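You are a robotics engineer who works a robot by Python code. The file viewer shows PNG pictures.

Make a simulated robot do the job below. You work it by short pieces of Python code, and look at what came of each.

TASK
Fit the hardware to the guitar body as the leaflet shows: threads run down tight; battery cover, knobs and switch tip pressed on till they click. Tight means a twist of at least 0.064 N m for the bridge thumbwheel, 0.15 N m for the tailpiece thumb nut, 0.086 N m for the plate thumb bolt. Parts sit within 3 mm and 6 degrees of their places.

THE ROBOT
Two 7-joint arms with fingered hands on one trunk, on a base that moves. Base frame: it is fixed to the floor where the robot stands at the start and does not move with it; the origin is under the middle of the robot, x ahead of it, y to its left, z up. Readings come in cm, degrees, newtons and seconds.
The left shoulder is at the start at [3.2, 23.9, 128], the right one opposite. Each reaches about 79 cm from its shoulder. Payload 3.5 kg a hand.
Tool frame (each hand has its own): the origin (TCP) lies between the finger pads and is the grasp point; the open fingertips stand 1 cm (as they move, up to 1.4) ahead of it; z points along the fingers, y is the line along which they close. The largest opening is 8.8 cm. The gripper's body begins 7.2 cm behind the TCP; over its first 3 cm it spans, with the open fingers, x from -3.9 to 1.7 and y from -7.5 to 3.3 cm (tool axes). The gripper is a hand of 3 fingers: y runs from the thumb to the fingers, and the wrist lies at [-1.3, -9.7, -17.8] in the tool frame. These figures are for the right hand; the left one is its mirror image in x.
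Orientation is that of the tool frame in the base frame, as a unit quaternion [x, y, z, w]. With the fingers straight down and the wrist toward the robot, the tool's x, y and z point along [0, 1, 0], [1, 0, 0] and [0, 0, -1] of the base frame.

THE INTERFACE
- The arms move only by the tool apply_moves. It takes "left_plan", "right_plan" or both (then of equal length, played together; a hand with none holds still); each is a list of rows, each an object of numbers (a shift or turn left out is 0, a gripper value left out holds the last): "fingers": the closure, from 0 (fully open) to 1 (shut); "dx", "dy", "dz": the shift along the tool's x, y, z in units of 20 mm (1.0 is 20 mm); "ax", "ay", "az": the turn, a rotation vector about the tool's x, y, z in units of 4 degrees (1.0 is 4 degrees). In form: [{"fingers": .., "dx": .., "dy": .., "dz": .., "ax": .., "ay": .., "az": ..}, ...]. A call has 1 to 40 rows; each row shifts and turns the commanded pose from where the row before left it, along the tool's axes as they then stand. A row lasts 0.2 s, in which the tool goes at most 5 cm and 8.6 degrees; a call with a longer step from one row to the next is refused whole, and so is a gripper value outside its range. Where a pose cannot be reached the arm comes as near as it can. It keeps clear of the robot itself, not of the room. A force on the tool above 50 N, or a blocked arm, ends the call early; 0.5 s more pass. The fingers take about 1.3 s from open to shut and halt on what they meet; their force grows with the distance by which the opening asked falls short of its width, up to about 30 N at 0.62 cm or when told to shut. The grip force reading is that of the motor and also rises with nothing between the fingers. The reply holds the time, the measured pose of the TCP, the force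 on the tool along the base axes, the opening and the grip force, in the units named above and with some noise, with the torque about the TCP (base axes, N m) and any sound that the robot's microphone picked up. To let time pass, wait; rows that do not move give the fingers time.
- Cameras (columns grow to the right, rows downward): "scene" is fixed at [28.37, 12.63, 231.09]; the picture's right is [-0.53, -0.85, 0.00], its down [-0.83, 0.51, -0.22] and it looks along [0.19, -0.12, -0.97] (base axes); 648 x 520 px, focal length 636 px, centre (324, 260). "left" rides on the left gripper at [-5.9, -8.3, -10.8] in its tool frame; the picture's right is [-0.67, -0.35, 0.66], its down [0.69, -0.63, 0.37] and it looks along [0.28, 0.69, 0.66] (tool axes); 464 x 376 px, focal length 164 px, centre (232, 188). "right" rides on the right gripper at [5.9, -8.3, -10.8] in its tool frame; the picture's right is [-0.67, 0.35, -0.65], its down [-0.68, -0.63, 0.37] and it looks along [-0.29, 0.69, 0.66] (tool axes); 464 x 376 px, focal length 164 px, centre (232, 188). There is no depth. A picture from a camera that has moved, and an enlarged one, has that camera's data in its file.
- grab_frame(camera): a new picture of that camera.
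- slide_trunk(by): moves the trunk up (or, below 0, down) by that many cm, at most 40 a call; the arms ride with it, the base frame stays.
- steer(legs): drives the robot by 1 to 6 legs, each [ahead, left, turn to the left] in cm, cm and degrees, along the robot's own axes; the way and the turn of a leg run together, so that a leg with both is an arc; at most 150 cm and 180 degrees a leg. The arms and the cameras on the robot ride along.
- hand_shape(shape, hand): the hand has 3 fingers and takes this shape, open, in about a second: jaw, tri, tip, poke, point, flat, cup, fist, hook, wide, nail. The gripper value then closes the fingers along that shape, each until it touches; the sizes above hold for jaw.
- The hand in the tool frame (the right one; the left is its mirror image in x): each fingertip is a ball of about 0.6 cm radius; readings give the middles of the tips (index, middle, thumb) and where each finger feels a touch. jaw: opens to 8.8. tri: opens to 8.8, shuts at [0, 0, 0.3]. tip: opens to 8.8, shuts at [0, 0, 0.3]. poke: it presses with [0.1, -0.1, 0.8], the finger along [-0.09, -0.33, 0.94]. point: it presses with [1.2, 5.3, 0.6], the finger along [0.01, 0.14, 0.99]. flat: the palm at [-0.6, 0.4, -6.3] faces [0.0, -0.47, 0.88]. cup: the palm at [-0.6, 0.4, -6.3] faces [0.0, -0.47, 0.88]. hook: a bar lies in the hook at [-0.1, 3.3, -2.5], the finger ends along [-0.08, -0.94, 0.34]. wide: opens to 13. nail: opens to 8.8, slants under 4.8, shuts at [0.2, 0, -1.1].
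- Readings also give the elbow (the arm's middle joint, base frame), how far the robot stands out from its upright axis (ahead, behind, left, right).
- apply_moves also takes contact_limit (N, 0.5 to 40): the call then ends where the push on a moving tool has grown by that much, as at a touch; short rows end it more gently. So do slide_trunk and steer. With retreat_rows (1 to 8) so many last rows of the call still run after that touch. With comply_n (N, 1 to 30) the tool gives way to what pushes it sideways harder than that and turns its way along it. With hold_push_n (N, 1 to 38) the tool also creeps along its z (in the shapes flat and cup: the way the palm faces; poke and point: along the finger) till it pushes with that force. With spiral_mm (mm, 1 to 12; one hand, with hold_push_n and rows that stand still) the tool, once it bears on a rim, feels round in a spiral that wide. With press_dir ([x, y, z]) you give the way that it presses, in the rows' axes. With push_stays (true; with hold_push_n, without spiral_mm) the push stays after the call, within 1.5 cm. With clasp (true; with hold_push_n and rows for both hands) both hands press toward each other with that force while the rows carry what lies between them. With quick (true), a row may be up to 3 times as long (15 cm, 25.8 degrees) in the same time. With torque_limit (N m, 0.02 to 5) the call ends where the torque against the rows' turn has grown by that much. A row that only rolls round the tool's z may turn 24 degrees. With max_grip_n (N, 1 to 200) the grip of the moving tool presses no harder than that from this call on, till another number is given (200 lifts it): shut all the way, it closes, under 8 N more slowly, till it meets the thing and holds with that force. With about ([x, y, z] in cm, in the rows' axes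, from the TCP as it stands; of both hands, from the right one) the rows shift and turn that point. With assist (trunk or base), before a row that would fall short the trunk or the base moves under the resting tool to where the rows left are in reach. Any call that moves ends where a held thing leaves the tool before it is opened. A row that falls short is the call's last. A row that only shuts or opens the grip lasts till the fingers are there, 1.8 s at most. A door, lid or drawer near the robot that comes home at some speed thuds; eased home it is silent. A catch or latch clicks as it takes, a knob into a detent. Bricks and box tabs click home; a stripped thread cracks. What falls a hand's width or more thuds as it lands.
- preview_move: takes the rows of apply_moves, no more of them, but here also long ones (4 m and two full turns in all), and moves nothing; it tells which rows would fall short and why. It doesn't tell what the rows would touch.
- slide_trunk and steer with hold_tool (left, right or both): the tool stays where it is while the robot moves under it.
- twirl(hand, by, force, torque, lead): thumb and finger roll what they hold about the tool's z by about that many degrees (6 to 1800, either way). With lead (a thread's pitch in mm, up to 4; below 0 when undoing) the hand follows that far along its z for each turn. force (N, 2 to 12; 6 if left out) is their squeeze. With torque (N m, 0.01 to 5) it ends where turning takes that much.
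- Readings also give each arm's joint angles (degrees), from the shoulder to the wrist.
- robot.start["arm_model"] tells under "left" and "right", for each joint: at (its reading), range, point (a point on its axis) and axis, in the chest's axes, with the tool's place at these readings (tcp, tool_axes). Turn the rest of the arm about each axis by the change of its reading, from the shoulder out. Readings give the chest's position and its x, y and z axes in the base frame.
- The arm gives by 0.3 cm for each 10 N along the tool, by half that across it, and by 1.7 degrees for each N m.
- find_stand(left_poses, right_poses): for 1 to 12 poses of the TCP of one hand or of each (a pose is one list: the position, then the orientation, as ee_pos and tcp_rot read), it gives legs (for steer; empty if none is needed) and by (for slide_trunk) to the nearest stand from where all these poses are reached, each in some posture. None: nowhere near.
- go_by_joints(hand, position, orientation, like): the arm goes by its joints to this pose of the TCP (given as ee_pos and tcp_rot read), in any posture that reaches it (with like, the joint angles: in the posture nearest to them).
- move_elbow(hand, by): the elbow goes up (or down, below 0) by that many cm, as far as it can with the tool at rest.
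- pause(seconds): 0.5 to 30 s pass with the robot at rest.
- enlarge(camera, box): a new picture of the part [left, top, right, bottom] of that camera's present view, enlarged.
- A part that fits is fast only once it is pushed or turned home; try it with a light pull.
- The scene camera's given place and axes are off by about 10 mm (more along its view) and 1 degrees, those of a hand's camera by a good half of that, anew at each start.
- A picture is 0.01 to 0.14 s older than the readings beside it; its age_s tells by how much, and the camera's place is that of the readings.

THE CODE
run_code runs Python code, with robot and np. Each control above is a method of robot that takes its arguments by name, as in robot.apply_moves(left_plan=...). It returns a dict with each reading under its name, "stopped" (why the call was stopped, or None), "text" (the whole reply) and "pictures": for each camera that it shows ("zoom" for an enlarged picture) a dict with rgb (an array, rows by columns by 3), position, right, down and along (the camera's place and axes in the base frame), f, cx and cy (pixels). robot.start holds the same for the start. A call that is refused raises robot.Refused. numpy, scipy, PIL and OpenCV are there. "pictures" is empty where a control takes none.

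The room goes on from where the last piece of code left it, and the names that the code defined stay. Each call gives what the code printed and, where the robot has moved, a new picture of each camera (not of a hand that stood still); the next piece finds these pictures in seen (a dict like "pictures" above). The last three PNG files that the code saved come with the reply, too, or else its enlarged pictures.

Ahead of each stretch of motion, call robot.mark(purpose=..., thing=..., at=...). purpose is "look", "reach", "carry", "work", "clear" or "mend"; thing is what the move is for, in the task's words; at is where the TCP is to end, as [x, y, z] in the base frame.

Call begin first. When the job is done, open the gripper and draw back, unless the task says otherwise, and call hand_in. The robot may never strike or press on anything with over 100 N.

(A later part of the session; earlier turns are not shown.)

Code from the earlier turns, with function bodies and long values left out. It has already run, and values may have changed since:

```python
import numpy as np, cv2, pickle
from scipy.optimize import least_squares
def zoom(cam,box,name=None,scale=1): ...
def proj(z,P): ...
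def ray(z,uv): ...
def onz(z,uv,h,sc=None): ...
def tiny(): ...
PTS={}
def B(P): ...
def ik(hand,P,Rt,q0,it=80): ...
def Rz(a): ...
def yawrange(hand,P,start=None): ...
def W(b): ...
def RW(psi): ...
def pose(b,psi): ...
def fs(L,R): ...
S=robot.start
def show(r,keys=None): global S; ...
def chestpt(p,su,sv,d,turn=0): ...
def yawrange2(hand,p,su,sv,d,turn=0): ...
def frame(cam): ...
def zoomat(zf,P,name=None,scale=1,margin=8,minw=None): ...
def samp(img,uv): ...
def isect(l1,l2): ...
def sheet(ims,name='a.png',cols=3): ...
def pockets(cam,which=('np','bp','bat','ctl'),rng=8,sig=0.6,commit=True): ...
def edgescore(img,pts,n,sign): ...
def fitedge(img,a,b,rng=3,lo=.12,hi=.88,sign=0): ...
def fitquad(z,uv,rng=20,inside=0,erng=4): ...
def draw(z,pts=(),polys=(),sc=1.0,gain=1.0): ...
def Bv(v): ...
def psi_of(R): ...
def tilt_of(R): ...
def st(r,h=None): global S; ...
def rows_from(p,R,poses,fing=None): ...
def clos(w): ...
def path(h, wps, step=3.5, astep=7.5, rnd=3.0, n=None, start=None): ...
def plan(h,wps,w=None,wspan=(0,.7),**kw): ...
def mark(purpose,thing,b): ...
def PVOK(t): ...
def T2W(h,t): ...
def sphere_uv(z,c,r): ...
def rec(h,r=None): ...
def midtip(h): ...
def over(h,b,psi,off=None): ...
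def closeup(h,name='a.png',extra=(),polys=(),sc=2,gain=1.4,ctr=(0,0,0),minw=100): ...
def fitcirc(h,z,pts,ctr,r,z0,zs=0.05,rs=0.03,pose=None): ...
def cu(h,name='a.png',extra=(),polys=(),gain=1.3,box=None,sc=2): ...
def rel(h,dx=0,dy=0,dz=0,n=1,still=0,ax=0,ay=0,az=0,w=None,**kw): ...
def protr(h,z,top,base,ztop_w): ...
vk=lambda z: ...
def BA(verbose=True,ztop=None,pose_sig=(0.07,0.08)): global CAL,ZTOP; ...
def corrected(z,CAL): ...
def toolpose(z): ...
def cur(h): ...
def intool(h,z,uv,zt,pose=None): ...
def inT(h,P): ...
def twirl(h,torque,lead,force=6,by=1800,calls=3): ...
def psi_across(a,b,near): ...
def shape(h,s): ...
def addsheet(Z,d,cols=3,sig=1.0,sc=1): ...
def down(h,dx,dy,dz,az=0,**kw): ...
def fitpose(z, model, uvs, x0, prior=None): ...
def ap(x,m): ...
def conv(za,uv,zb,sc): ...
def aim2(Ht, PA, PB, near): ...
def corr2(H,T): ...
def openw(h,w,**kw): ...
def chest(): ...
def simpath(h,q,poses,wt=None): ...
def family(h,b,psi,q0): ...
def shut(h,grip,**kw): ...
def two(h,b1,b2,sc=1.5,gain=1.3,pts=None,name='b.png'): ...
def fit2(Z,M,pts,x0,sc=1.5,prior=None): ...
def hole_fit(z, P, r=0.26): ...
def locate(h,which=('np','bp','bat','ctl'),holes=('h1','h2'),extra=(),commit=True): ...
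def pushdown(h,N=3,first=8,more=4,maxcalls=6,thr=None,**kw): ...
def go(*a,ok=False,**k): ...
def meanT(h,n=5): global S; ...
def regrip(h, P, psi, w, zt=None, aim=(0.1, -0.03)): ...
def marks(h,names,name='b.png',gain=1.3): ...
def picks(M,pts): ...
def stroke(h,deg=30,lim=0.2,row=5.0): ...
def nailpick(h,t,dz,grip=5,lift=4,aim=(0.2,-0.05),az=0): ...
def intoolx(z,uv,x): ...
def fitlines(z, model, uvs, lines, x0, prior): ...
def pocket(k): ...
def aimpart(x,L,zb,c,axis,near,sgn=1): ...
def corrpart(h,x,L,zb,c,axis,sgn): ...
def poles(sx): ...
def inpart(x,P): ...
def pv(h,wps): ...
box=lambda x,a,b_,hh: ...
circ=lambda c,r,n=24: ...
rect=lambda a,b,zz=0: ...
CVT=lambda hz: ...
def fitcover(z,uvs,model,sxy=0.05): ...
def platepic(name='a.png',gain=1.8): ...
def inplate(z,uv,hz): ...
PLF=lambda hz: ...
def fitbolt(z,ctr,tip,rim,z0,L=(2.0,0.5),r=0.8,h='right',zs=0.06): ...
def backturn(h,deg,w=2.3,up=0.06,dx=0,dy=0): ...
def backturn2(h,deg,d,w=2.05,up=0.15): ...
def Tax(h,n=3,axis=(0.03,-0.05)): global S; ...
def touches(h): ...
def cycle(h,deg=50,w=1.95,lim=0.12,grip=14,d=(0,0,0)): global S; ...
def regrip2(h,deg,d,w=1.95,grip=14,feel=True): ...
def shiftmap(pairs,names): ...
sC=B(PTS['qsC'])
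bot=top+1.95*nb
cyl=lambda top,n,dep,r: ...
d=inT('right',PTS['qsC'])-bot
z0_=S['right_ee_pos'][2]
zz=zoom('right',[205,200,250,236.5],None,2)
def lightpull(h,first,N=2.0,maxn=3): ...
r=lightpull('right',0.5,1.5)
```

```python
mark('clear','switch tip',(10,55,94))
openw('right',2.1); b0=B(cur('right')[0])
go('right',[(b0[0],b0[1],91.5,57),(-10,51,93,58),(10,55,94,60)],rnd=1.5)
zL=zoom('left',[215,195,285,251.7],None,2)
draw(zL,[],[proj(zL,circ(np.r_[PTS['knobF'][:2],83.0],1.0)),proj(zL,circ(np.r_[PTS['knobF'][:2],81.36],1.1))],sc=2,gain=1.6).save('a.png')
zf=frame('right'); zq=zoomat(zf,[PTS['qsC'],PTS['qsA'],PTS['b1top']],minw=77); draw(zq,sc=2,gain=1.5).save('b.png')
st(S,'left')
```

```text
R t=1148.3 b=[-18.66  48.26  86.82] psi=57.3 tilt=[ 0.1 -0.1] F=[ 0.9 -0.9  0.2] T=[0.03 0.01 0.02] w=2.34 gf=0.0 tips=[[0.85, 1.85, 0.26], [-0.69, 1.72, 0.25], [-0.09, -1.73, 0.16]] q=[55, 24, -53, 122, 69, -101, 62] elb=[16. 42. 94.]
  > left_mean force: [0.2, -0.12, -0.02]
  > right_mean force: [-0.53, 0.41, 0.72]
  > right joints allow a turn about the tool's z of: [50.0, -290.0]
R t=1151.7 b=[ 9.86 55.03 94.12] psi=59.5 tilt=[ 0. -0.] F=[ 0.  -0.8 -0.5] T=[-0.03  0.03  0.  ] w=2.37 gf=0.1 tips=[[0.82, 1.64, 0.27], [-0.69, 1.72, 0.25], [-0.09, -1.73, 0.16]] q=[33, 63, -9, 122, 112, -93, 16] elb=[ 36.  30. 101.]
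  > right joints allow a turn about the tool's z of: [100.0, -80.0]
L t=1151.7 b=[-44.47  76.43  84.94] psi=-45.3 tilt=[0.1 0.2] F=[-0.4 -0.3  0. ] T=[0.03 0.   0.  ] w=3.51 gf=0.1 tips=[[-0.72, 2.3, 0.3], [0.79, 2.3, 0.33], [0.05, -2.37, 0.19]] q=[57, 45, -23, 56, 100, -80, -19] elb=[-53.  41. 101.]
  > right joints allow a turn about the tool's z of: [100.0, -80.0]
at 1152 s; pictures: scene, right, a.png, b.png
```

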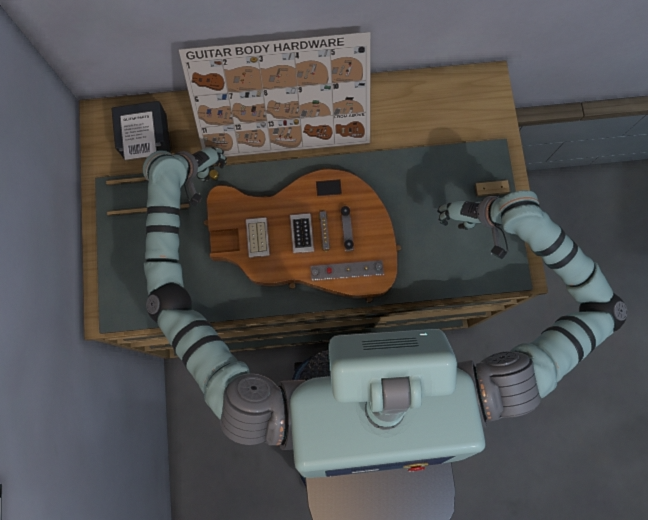

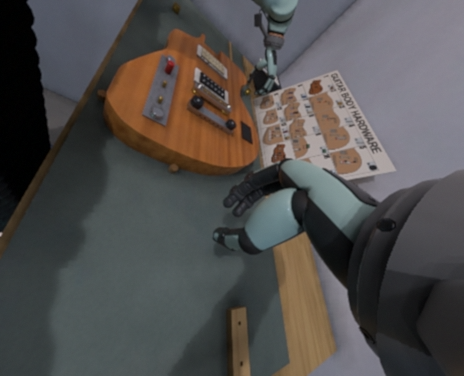

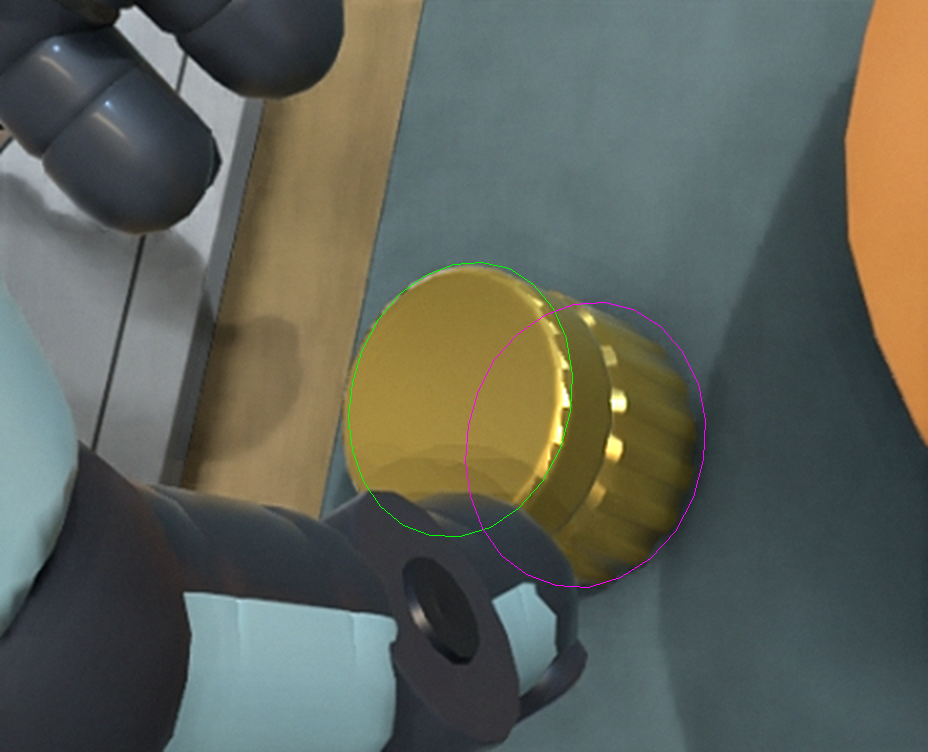

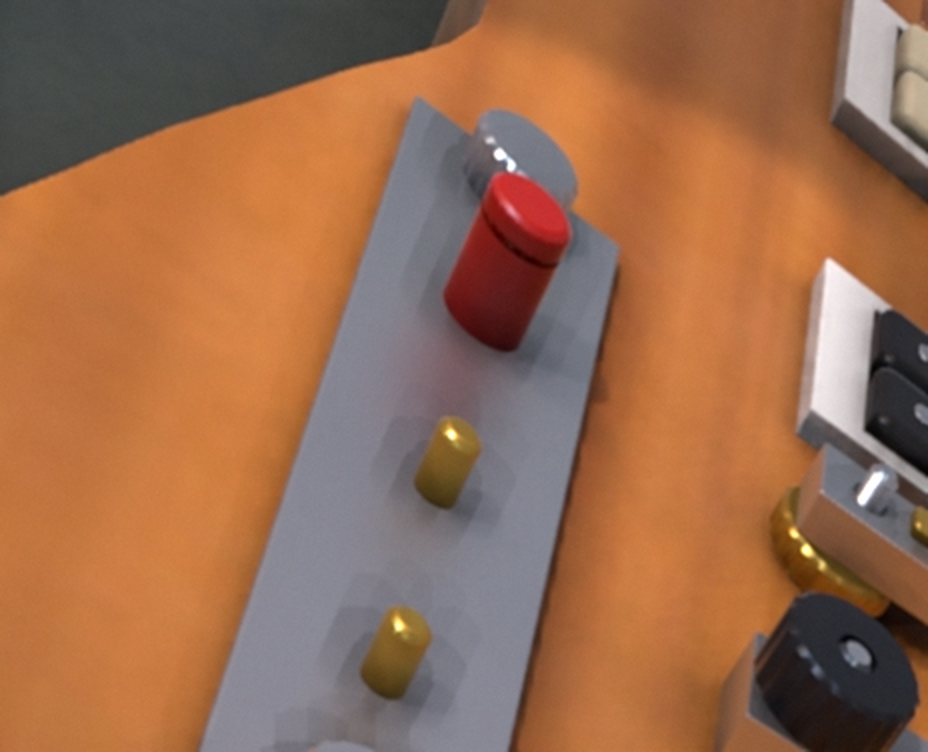

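```python
for hz in (81.36,):
    pts=[(697,430),(682,372),(660,530),(612,578),(650,335)]
    Q=np.array([onz(zL,p_,hz) for p_ in pts]); 
    for ht in (82.95,83.05,83.15):
        c0=onz(zL,(453,394),ht); print(ht,B(c0).round(2),np.linalg.norm((Q-c0)[:,:2],axis=1).round(2),np.linalg.norm((np.array([onz(zL,p_,ht-.08) for p_ in [(345,400),(365,325),(410,282),(465,264),(572,400),(560,330),(555,465)]])-c0)[:,:2],axis=1).round(2))
t=inT('left',onz(zL,(453,394),83.05)); print(t)
mark('reach','knob',(*B(PTS['knobF'])[:2],82.6))
down('left',t[0]+0.03,t[1]+0.03,t[2]+0.42)
shut('left',16)
zL=zoom('left',[200,185,270,241.7],None,2); draw(zL,sc=2,gain=1.6).save('a.png')
```

```text
82.95 [-44.69  76.49  82.95] [1.1  1.06 1.07 1.13 1.02] [1.08 1.12 1.05 1.   0.98 0.96 1.01]
83.05 [-44.7   76.41  83.05] [1.02 1.01 1.   1.08 0.99] [1.07 1.11 1.04 0.99 0.98 0.95 1.  ]
83.15 [-44.71  76.34  83.15] [0.95 0.96 0.93 1.04 0.97] [1.07 1.1  1.03 0.98 0.97 0.94 0.99]
[ 0.147 -0.184  1.889]
L t=1152.8 b=[-44.77  76.4   82.53] psi=-45.3 tilt=[0.2 0.3] F=[-0.2 -0.2  0.3] T=[-0.    0.01  0.  ] w=3.51 gf=0.1 tips=[[-0.72, 2.3, 0.3], [0.79, 2.3, 0.33], [0.05, -2.37, 0.19]] q=[57, 43, -23, 52, 99, -78, -23] elb=[-52.  42. 100.]
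  > left joints allow a turn about the tool's z of: [20.0, -140.0]
L t=1154.7 b=[-44.76  76.42  82.57] psi=-45.3 tilt=[0.2 0.3] F=[-0.4  0.   0.5] T=[0.   0.04 0.  ] w=1.43 gf=11.7 tips=[[-0.71, 1.16, 0.28], [0.89, 1.01, 0.34], [-0.14, -1.44, 0.18]] q=[57, 43, -23, 52, 99, -78, -23] elb=[-52.  42. 100.]
  > left_mean force: [-0.05, 0.0, -0.17]
  > left_touch: [[-0.51, 0.86, 0.19], [0.44, 0.78, 0.37], [0.03, -1.01, 0.17]]
  > right_mean force: [0.05, 0.06, 0.09]
  > left joints allow a turn about the tool's z of: [20.0, -140.0]
at 1155 s; pictures: scene, left, a.png
```

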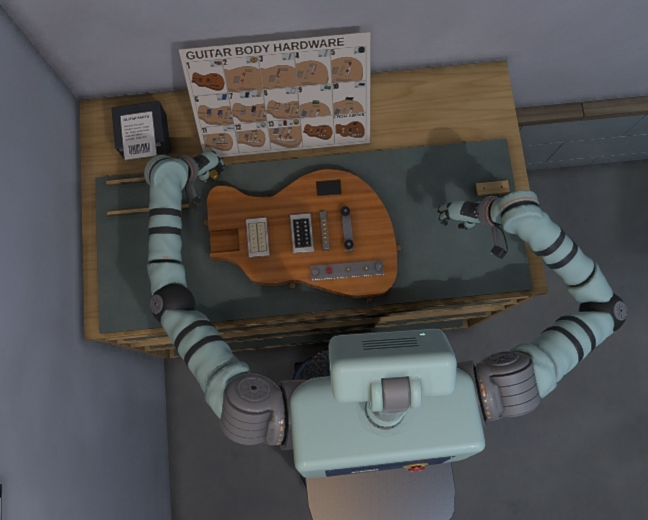

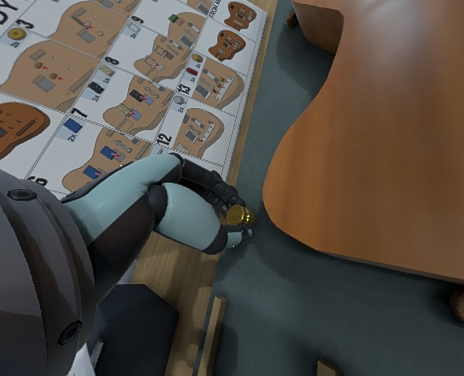

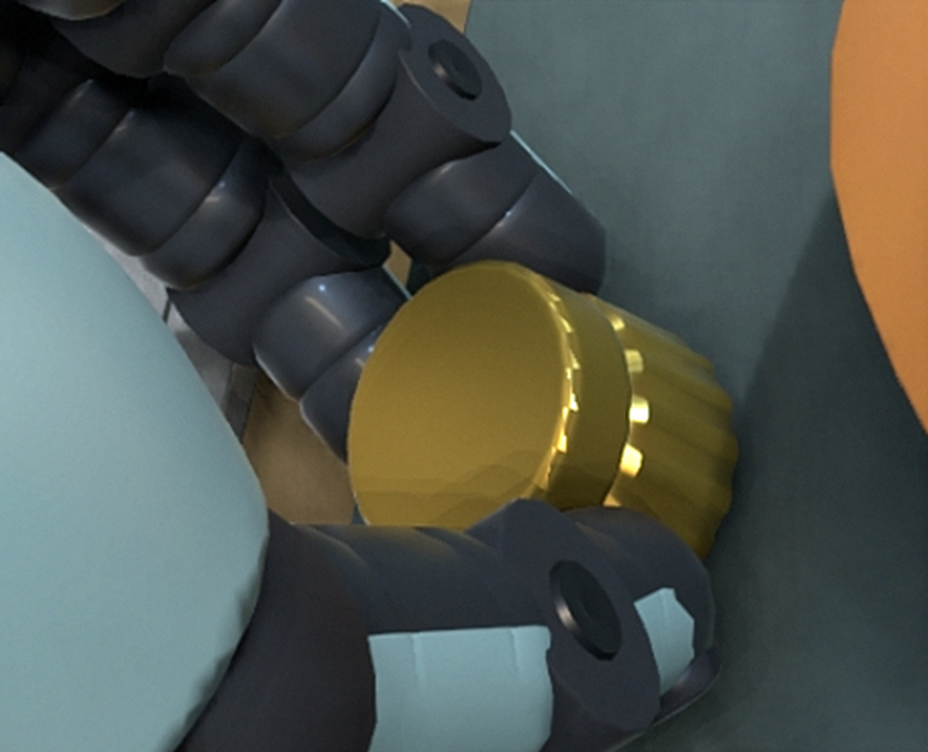

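```python
sA=B(PTS['qsA']); sB=B(PTS['qsB'])
xy=over('left',sA,-40,(0.0,-0.02))
mark('carry','knob',(*xy,87))
wps=[(-44.76,76.4,89.5,-45),(-41,73,92,-45),(xy[0]-2.5,xy[1]+1.5,92,-40),(*xy,86.9+1.2+0.7,-40)]
q0=np.array(S['left_joint angles'])
for q,ok,e,w_ in simpath('left',q0,[(W(np.array(wps[1][:3])+(np.array(wps[3][:3])-wps[1][:3])*s_),RW(-42)) for s_ in np.linspace(0,1,5)]): print(np.round(q),ok,np.round(e))
go('left',wps,rnd=2.0,max_grip_n=14)
zL=zoom('left',[205,185,280,245.8],None,2); draw(zL,[proj(zL,PTS['qsA'])[0]],sc=2,gain=1.5).save('a.png')
M=marks('left',['qsB','qNR','qFR','tN'],gain=1.4)
zf=frame('right'); zq=zoomat(zf,[PTS['qsA']+[0,0,.6]],minw=77); zq['scale']=2; draw(zq,[proj(zq,PTS['qsA'])[0]],sc=2,gain=1.5).save('c.png')
```

```text
[ 57.  53. -25.  78. 101. -85.   4.] True [-56.  40. 103.]
[ 52.  54. -29. 101.  93. -84.  24.] True [-57.  38. 101.]
[ 52.  51. -36. 116.  83. -87.  45.] True [-56.  39. 100.]
[ 56.  43. -46. 126.  76. -97.  66.] True [-52.  41.  98.]
[  60.   29.  -57.  129.   71. -109.   86.] True [-45.  43.  97.]
L t=1158.8 b=[-10.26  48.32  89.06] psi=-40.0 tilt=[-0.1 -0.1] F=[-0.1 -0.5 -0.4] T=[ 0.01 -0.04  0.03] w=1.44 gf=14.0 tips=[[-0.71, 1.16, 0.28], [0.82, 0.92, 0.33], [-0.05, -1.28, 0.22]] q=[62, 30, -58, 129, 71, -110, 90] elb=[-45.  44.  98.]
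  > left_touch: [[-0.56, 0.89, 0.23], [0.59, 0.68, 0.32], [-0.03, -0.99, 0.18]]
  > left joints allow a turn about the tool's z of: [160.0, -40.0]
at 1159 s; pictures: scene, left, a.png, b.png, c.png
```

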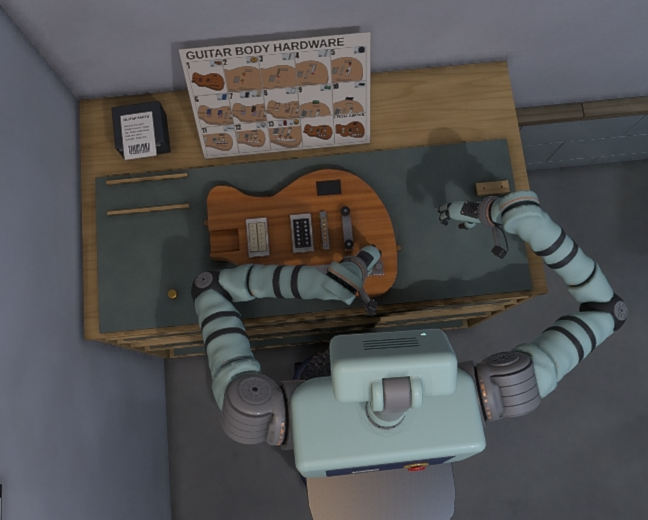

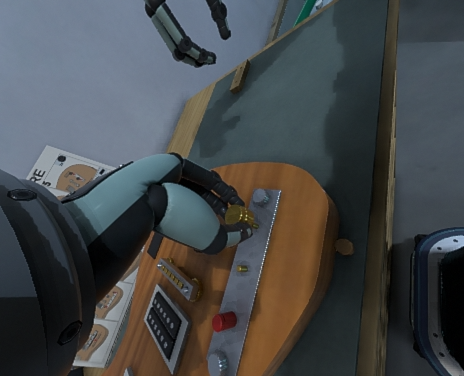

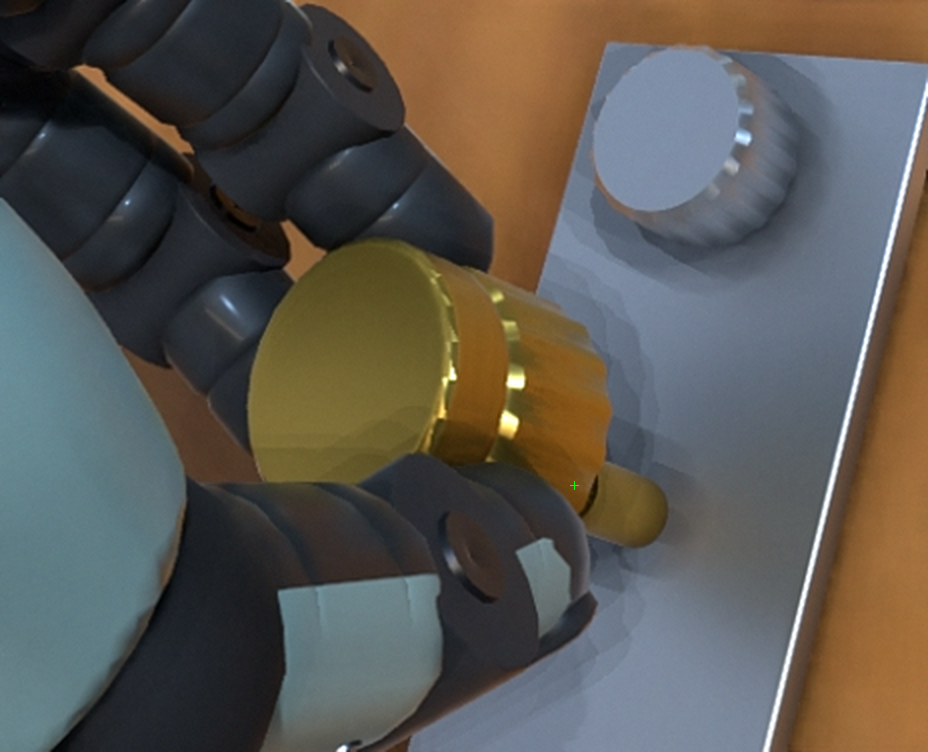

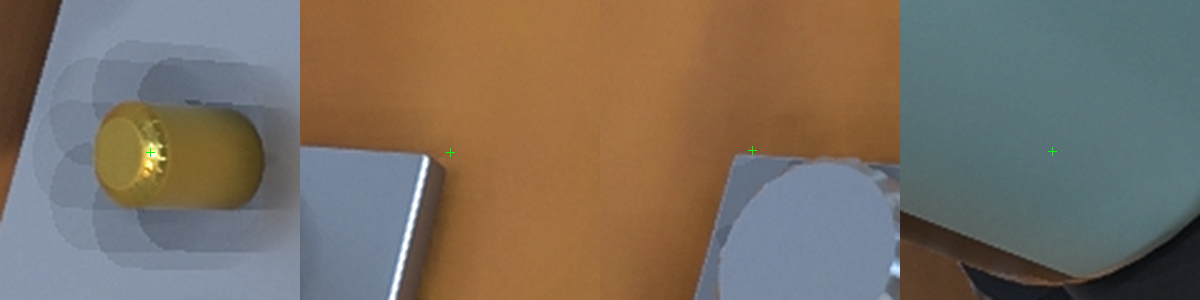

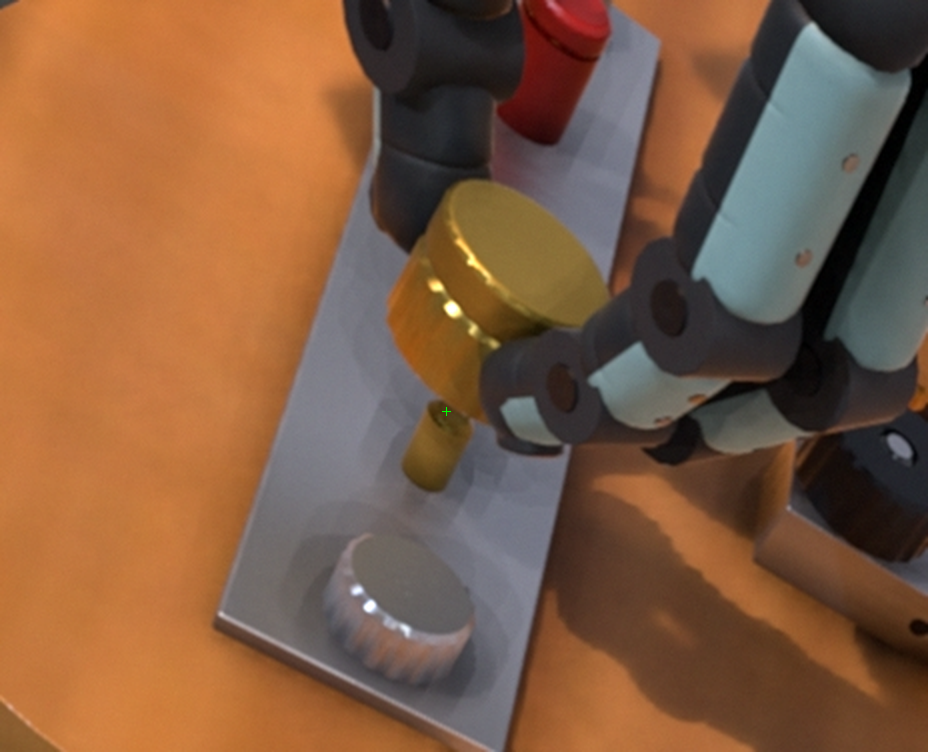

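```python
locate('left',which=(),holes=(),extra=picks(M,[(120,153),(427,155),(737,155),None]),commit=False)
top,nb,_=fitbolt(zL,(349,371),None,[((249,400),.08),((268,320),.08),((315,262),.08),((380,240),.08),((460,370),.12),((448,290),.12),((445,440),.12),((611,415),1.68),((597,345),1.68),((604,460),1.68),((585,512),1.68)],-0.48,L=(1.7,.03),r=1.01,h='left')
bot=top+1.7*nb; ts=inT('left',PTS['qsA']); print('shaft',ts,'d',ts-bot)
# shaft foot seen directly
print('foot',intool('left',zL,(639,513),ts[2]+1.15))
# check by the right camera
off=np.array((452,412))/2-proj(zq,PTS['qsA'])[0]
print('right cam knob top pred',(proj(zq,T2W('left',top))[0]+off)*2,'seen (528,255)')
tiny()
```

```text
locate left 3 corr [ 0.149 -0.014 -0.02   0.007 -0.002 -0.072] res {'qsB': 1.8, 'qNR': 0.3, 'qFR': 2.0}
top [-0.012  0.055 -0.577] tilt [-4.052 -1.995] +- [0.76 0.83] L 1.7 0.03 r 1.0538863132911103 tip [-0.132 -0.004  1.118] res [-3.4  2.5  0.8  2.3  0.1 -2.  -1.6 -2.1  0.2  0.5 -0.3  0.7  2.4 -1.6  0.   1.5 -0.7 -0.3]
shaft [ 0.124 -0.132  2.014] d [ 0.255 -0.128  0.896]
foot [ 0.087 -0.115  3.164]
right cam knob top pred [531.835 267.345] seen (528,255)
at 1159 s; pictures: t.png
```

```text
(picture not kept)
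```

```python
def fitknob(z,topp,basep,zt=-0.5,h='left',ts=0.02):
    p,R=toolpose(z); sc=z['scale']; o,_=ray(z,(0,0)); o=R.T@(o-p); D=lambda u:R.T@ray(z,np.array(u)/sc)[1]
    def f(x):
        c=x[:3]; n=np.array([x[3],x[4],1]); n/=np.linalg.norm(n); rs=[]
        for P_,dep,r in((topp,.1,x[5]),(basep,1.66,x[6])):
            for u in P_:
                d=D(u); cc=c+dep*n; q=o+d*((cc-o)@n/(d@n)); rs.append((np.linalg.norm(q-cc)-r)/0.02)
        return np.r_[rs,(x[2]-zt)/.06,(x[5]-1.01)/.03,(x[6]-1.03)/.03,x[3]/ts,x[4]/ts]
    s=least_squares(f,[0,0,zt,0,0,1,1]); x=s.x; n=np.array([x[3],x[4],1]); n/=np.linalg.norm(n)
    print('top',x[:3],'tilt',np.degrees(x[3:5]),'r',x[5:],'base',x[:3]+1.7*n,np.round(s.fun,1)); return x[:3],n,x[5:]
def cylL(top,n,dep,r): return T2W('left',np.array([top+dep*n+r*(np.cos(t)*np.cross(n,[0,1,0])+np.sin(t)*np.cross(n,np.cross(n,[0,1,0]))) for t in np.linspace(0,2*np.pi,36,endpoint=False)]))
top,nb,rr=fitknob(zL,[(249,400),(268,320),(315,262),(380,240),(460,370),(448,290),(445,440),(258,470)],[(611,415),(597,345),(604,460),(585,512)])
bot=top+1.7*nb; print('d',ts-bot)
draw(zL,[proj(zL,PTS['qsA'])[0]],[proj(zL,cylL(top,nb,.1,rr[0])),proj(zL,cylL(top,nb,1.66,rr[1])),proj(zL,circ(PTS['qsA']-[0,0,1.15],.29))],sc=2,gain=1.5).save('a.png')
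draw(zq,[],[proj(zq,cylL(top,nb,.1,rr[0]))+off,proj(zq,cylL(top,nb,1.66,rr[1]))+off,proj(zq,circ(PTS['qsA']-[0,0,1.15],.29))+off],sc=2,gain=1.5).save('b.png')
```

```text
top [-0.007  0.042 -0.591] tilt [-1.764  0.158] r [1.026 1.123] base [-0.059  0.046  1.108] [-0.6  1.2  0.9  0.1 -1.1 -0.5  0.5 -0.2  0.4 -0.3  0.3  1.6 -1.5  0.5  3.1 -1.5  0.1]
d [ 0.182 -0.178  0.907]
at 1159 s; pictures: a.png, b.png
```

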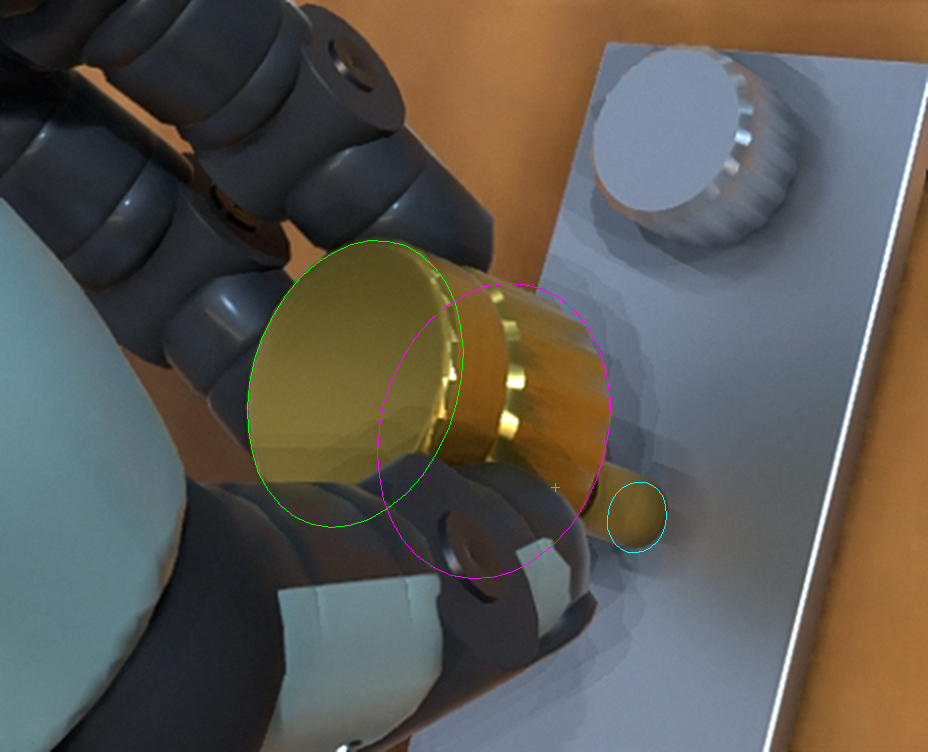

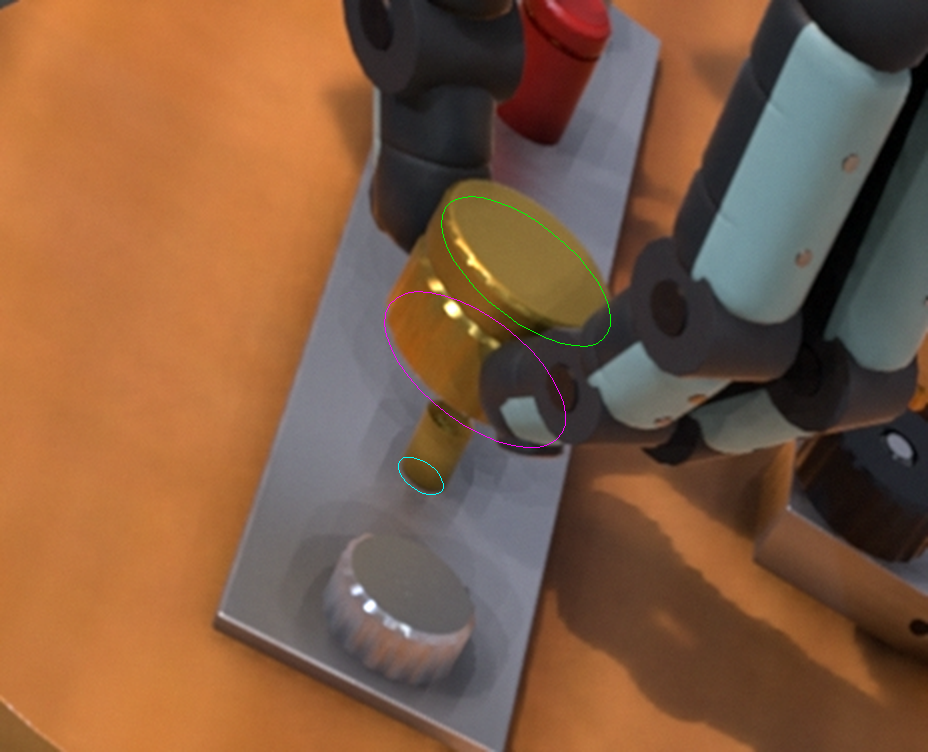

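```python
print(top,nb,bot,ts)
print(cur('left'))
z=zoom('left',[205,185,280,245.8],None,2)
```

```text
[-0.007  0.042 -0.591] [-0.031  0.003  1.   ] [-0.059  0.046  1.108] [ 0.124 -0.132  2.014]
(array([ 48.039, -10.929,  88.981]), array([[ 0.905,  0.426, -0.002],
       [ 0.426, -0.905,  0.001],
       [-0.001, -0.002, -1.   ]]))
at 1159 s; pictures: 1489_zoom.png
```

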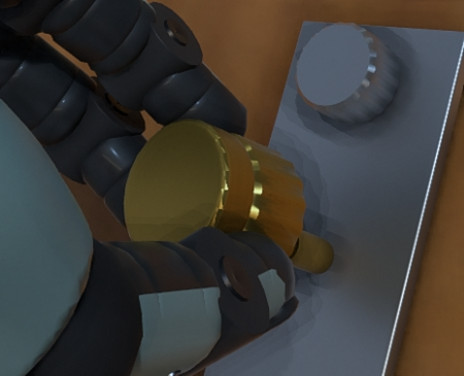

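```python
mark('carry','first knob',[PTS['qsA'][0],PTS['qsA'][1],88.3])
r=down('left',0.15,-0.17,0.72,contact_limit=3)
z=zoom('left',[205,185,280,245.8],'a.png',2)
zr=zoomat(frame('right'),[PTS['qsA']+np.array([0,0,0.5])],'b.png',2,minw=50)
print(inT('left',PTS['qsA']))
```

```text
L t=1160.1 b=[-10.5   48.24  88.15] psi=-40.0 tilt=[-0.1 -0.2] F=[-0.2  0.2 -1.6] T=[ 0.06 -0.02  0.01] w=1.44 gf=13.9 tips=[[-0.71, 1.16, 0.28], [0.82, 0.92, 0.33], [-0.05, -1.28, 0.22]] q=[61, 30, -59, 129, 69, -108, 89] elb=[-45.  44.  97.]
  > left_touch: [[-0.47, 0.83, 0.15], [0.65, 0.73, 0.27], [0.04, -1.0, 0.2]]
  > left joints allow a turn about the tool's z of: [300.0, -40.0]
[-0.127  0.027  1.184]
at 1160 s; pictures: scene, left, a.png, b.png
```

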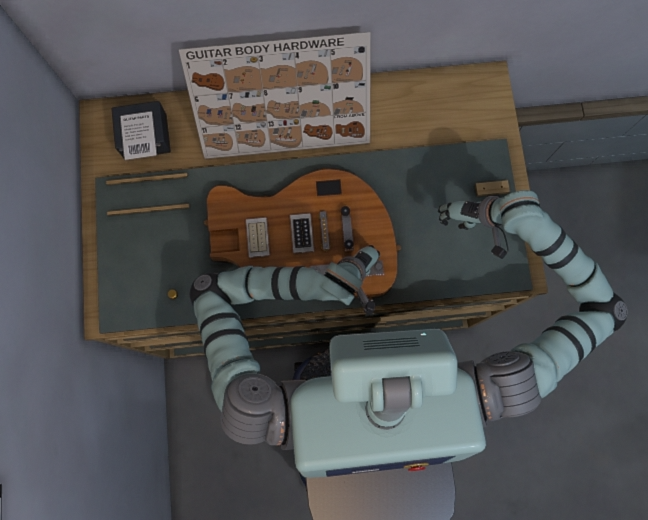

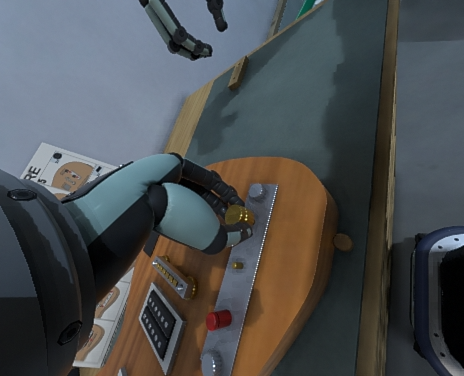

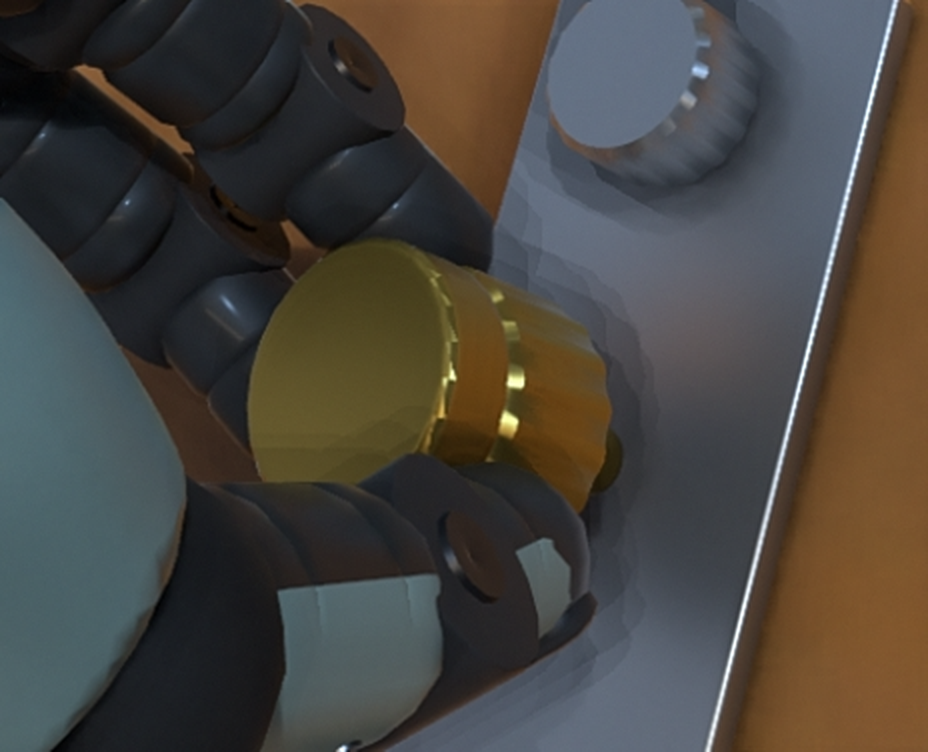

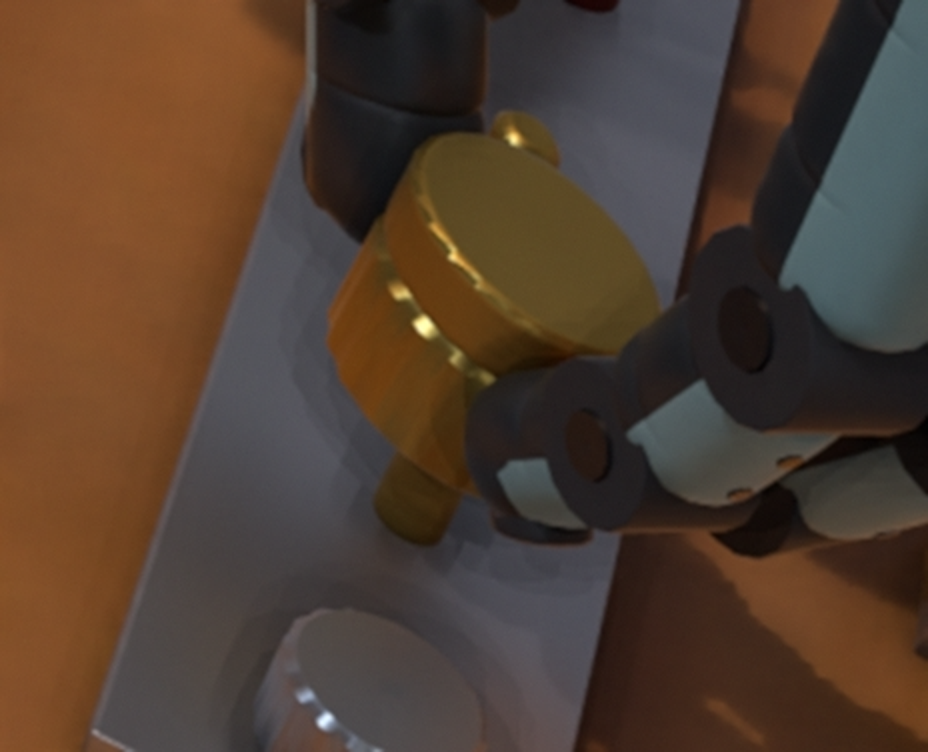

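```python
mark('work','first knob',[PTS['qsA'][0],PTS['qsA'][1],87.1])
r=robot.apply_moves(left_plan=[{'dx':0}]*8,hold_push_n=3); st(r,'left'); print(r['text'][-900:])
z=zoom('left',[205,185,280,245.8],'a.png',2)
zr=zoomat(frame('right'),[PTS['qsA']+np.array([0,0,0.2])],'b.png',2,minw=50)
```

```text
L t=1161.9 b=[-10.5   48.29  88.06] psi=-40.1 tilt=[ 0. -0.] F=[0.3 0.3 3.9] T=[ 0.    0.02 -0.03] w=1.36 gf=13.9 tips=[[-0.82, 1.06, 0.33], [0.66, 0.87, 0.31], [-0.12, -1.36, 0.22]] q=[61, 30, -59, 129, 69, -108, 89] elb=[-45.  43.  97.]
  > left_mean force: [-0.07, -0.02, 1.9]
  > left_touch: [[-0.64, 0.86, 0.21], [0.37, 0.61, 0.47], [0.0, -1.09, 0.18]]
  > right_mean force: [0.0, 0.12, 0.06]
  > left joints allow a turn about the tool's z of: [300.0, -40.0]
[0.37, 0.61, 0.47], [0.0, -1.09, 0.18]]
left_joint angles: [61.1, 30.7, -59.3, 129.7, 69.2, -108.5, 89.2]
left_elbow: [58.42, 22.78, 97.29]
right_ee_pos: [45.68, -32.17, 94.06]
right_tcp_rot: [0.464, 0.886, 0.0, -0.001]
right_contact_force: [-0.1, 0.3, 0.0]
right_mean force: [0.0, 0.12, 0.06]
right_wrist_torque: [0.02, -0.01, -0.02]
right_gripper_width: 2.37
right_finger_force: 0.1
right_shape: tri
right_fingertips: [[0.82, 1.64, 0.27], [-0.69, 1.72, 0.25], [-0.09, -1.73, 0.16]]
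right_joint angles: [33.3, 63.5, -9.5, 122.2, 112.4, -93.3, 16.1]
right_elbow: [12.53, -45.7, 100.86]
left joints allow a turn about the tool's z of: [300.0, -40.0]
trunk travel left (down, up): [-20.4, 25.0]
robot x, y, heading: [15.87, 7.02, -24.8]
stands out: [47.4, 25.7, 38.6, 57.1]
chest position: [17.47, 5.89, 112.63]
chest axes: [[0.8971, -0.4086, -0.1683], [0.4146, 0.91, 0.001], [0.1527, -0.0707, 0.9857]]
at 1162 s; pictures: scene, a.png, b.png
```

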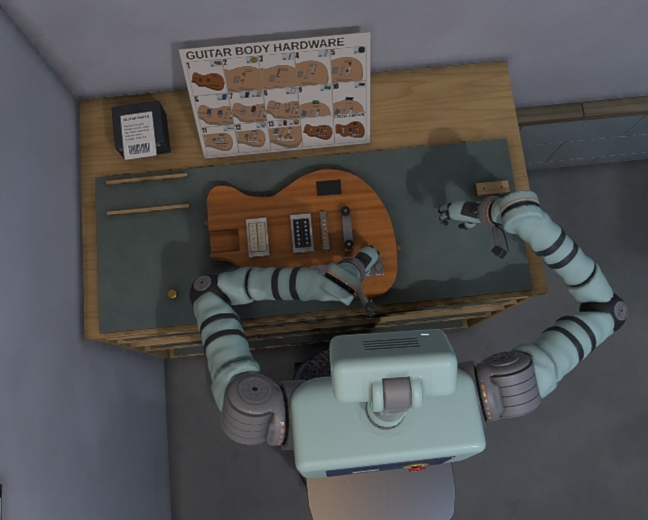

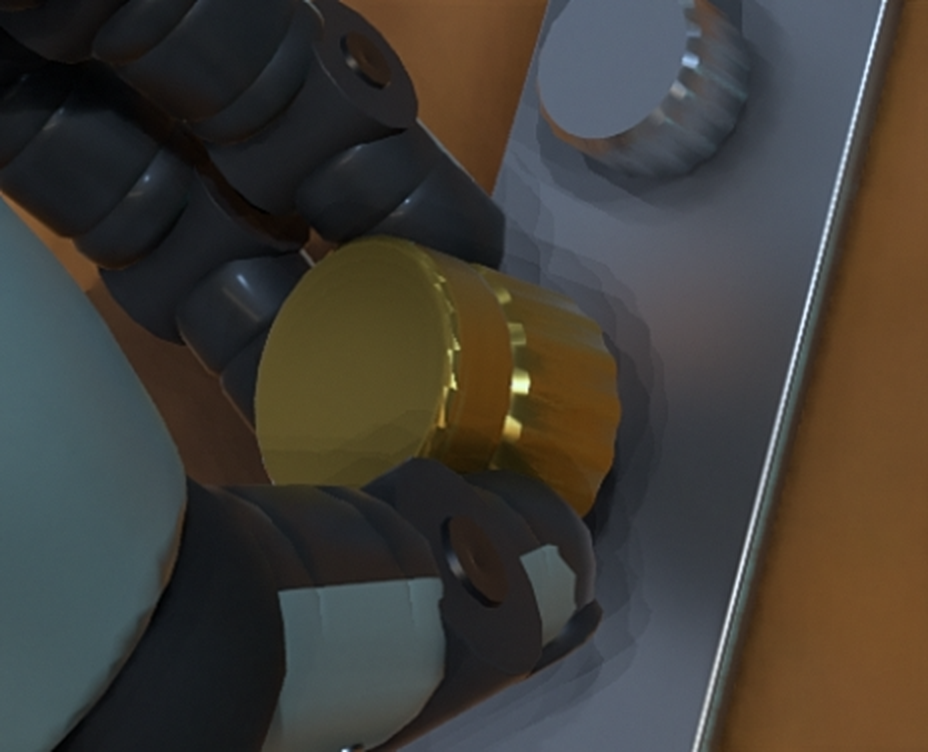

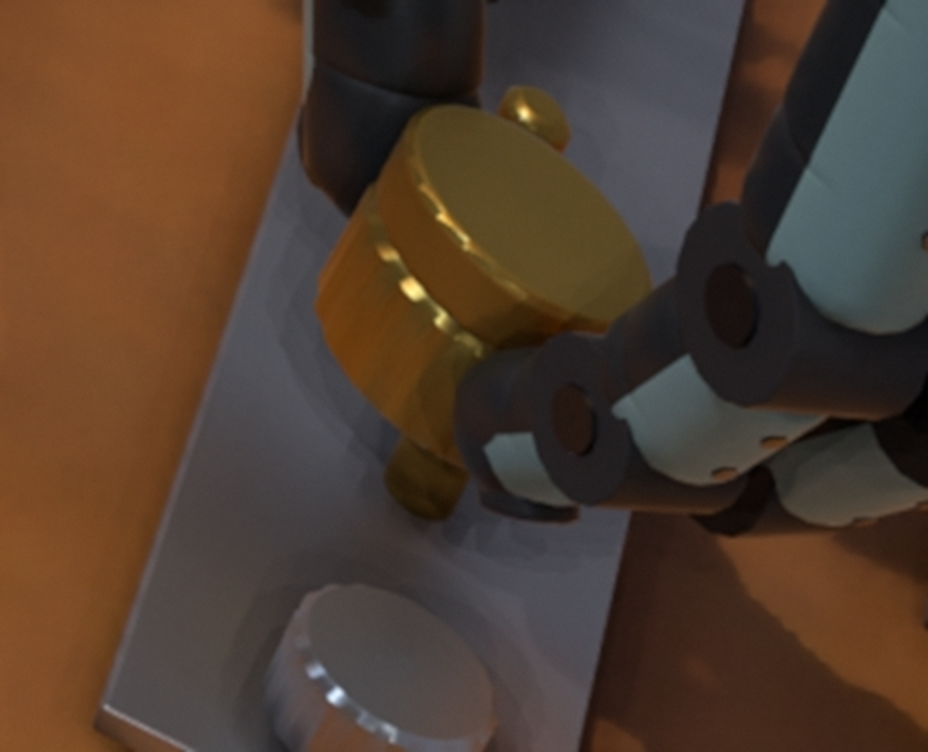

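```python
def fitcirc(z,pts,zz,r=None):
    Q=np.array([onz(z,u,zz) for u in pts])
    def f(x): return np.r_[(np.linalg.norm(Q[:,:2]-x[:2],axis=1)-x[2])/.02,([(x[2]-r)/.02] if r else [])]
    s=least_squares(f,[*Q[:,:2].mean(0),r or 1]); return s.x,np.round(s.fun,1)
zr=zoomat(frame('right'),[PTS['qsA']+np.array([0,0,0.2])],'b.png',2,minw=38)
```

```text
at 1162 s; pictures: b.png
```

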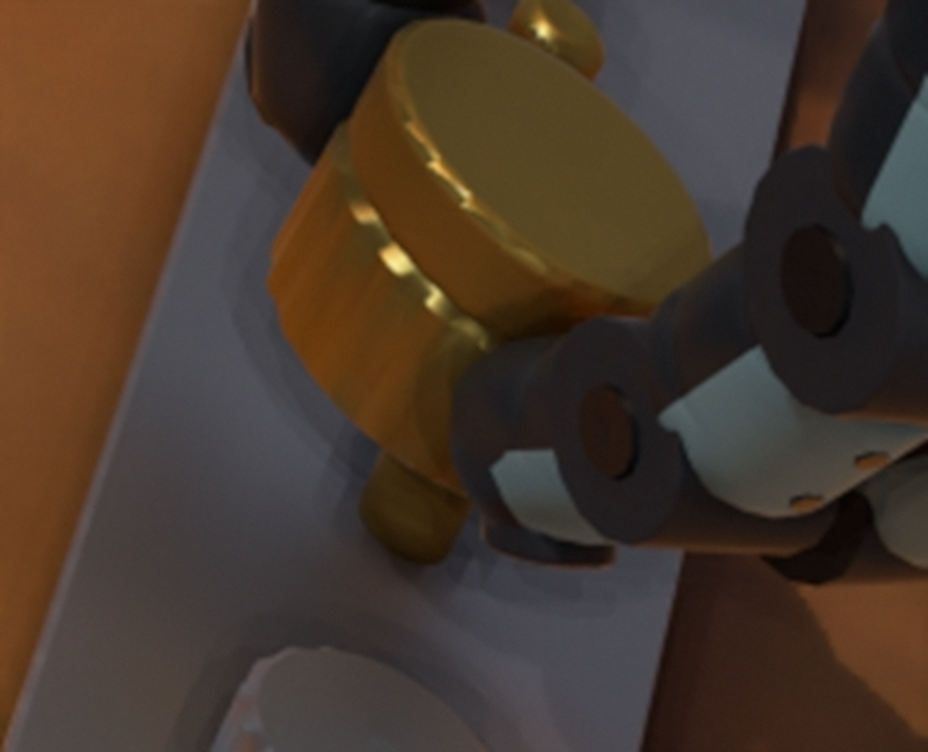

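```python
tp=[(420,19),(470,22),(540,48),(610,95),(670,165),(707,238),(392,50),(395,100),(428,160),(465,203),(535,262),(610,300)]
bp=[(269,280),(283,332),(322,385),(380,447),(440,487),(465,497)]
sp=[(360,505),(365,530),(390,553),(425,565),(447,556)]
a,ra=fitcirc(zr,tp,88.55); b,rb=fitcirc(zr,bp,86.97,1.03*a[2]/1.01); c,rc=fitcirc(zr,sp,85.76,0.3)
print(B(np.r_[a[:2],0]),a[2],ra); print(B(np.r_[b[:2],0]),b[2],rb); print(B(np.r_[c[:2],0]),c[2],rc)
o,d=ray(zr,(200,200)); print(B(o),B(o+d)-B(o))
im=draw(zr,polys=[proj(zr,circ(np.r_[a[:2],88.55],a[2])),proj(zr,circ(np.r_[b[:2],86.97],b[2])),proj(zr,circ(np.r_[c[:2],85.76],c[2])),proj(zr,circ(np.r_[c[:2],86.97],c[2]))],sc=2,gain=1.4); im.save('b.png')
```

```text
[-10.836  48.147   0.   ] 0.962379714793124 [ 2.4  0.8 -0.2 -0.6 -2.4  0.6  0.6 -0.8 -2.  -2.   0.4  3.1]
[-10.585  48.078   0.   ] 1.0082074115019073 [ 2.   0.2 -2.5 -0.4  1.1  0.9  1.3]
[-10.534  48.261   0.   ] 0.2893400057955366 [-0.6  0.4  0.1 -0.4 -0.  -0.5]
[ 14.268  45.093 105.861] [-0.787  0.09  -0.61 ]
at 1162 s; pictures: b.png
```

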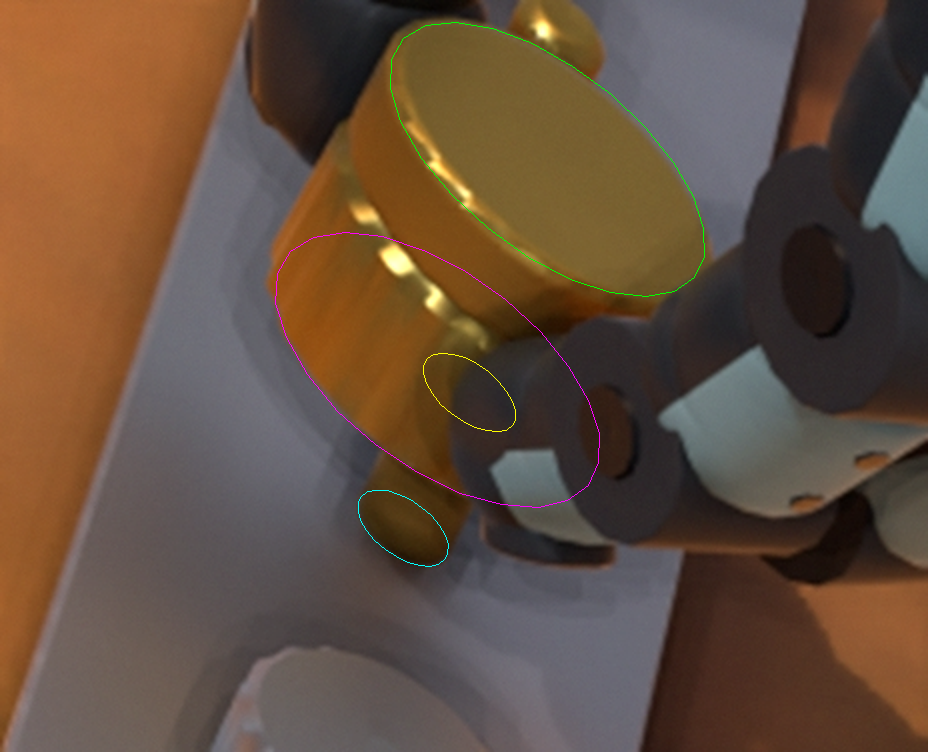

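```python
Q=np.array([intool('left',z,u,2.39) for u in [(611,428),(619,440),(622,457),(617,477),(606,488),(594,492)]])
s=least_squares(lambda x:np.linalg.norm(Q[:,:2]-x,axis=1)-0.29,[Q[:,0].mean()+.1,Q[:,1].mean()+.2]); print('shaft in tool before',s.x,s.fun.round(2))
t0=fitknob(z,[(370,239),(400,243),(432,272),(450,330),(452,385),(432,440),(258,465),(248,410),(262,335),(310,268)],[(585,322),(605,360),(611,412),(602,470),(588,503)])
t1=fitknob(z,[(375,236),(405,242),(436,275),(452,330),(454,385),(434,440),(266,465),(256,400),(270,330),(315,268)],[(595,318),(615,355),(621,408),(612,465),(596,505)])
p,R=cur('left'); print('bench u in tool',R.T@(W([1,0,0])-W([0,0,0])),'v',R.T@(W([0,1,0])-W([0,0,0])))
```

```text
shaft in tool before [-0.116  0.082] [-0.   -0.01 -0.    0.01  0.   -0.01]
top [-0.003  0.076 -0.607] tilt [-2.021 -1.131] r [1.001 1.142] base [-0.063  0.043  1.092] [ 0.7  0.7 -0.5 -1.8  0.2 -0.2 -0.3 -0.   0.9  0.1 -0.7  0.3  0.4  1.1  1.3 -1.8 -0.3  3.7 -1.8 -1. ]
top [-0.054  0.044 -0.625] tilt [-3.005 -1.385] r [0.989 1.163] base [-0.143  0.003  1.072] [ 1.4  0.9 -1.1 -2.1  0.1 -0.1 -0.2 -0.3  1.  -0.1 -0.8  0.6  0.6  1.   1.5 -2.1 -0.7  4.4 -2.6 -1.2]
bench u in tool [-0.765  0.644  0.   ] v [ 0.644  0.765 -0.001]
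at 1162 s; pictures: none, as the robot has not moved
```

```python
rows=[{'dx':0.10/2/4,'dy':0.17/2/4}]*4+[{'dx':0}]*5
r=robot.apply_moves(left_plan=rows,hold_push_n=2.5); st(r,'left')
z=zoom('left',[205,185,280,245.8],'a.png',2)
zr=zoomat(frame('right'),[PTS['qsA']+np.array([0,0,0.2])],'b.png',2,minw=38)
```

```text
L t=1163.9 b=[-10.56  48.45  87.75] psi=-40.1 tilt=[-0.2 -0.2] F=[-1.1  0.2  0.5] T=[-0.    0.01 -0.01] w=1.35 gf=14.0 tips=[[-0.82, 1.06, 0.33], [0.66, 0.87, 0.31], [-0.12, -1.36, 0.22]] q=[61, 30, -59, 129, 68, -108, 88] elb=[-45.  43.  97.]
  > left_mean force: [0.55, 0.16, -0.06]
  > left_touch: [[-0.63, 0.91, 0.24], [0.36, 0.7, 0.48], [0.04, -0.98, 0.29]]
  > right_mean force: [0.01, -0.11, 0.13]
  > left joints allow a turn about the tool's z of: [300.0, -40.0]
at 1164 s; pictures: scene, a.png, b.png
```

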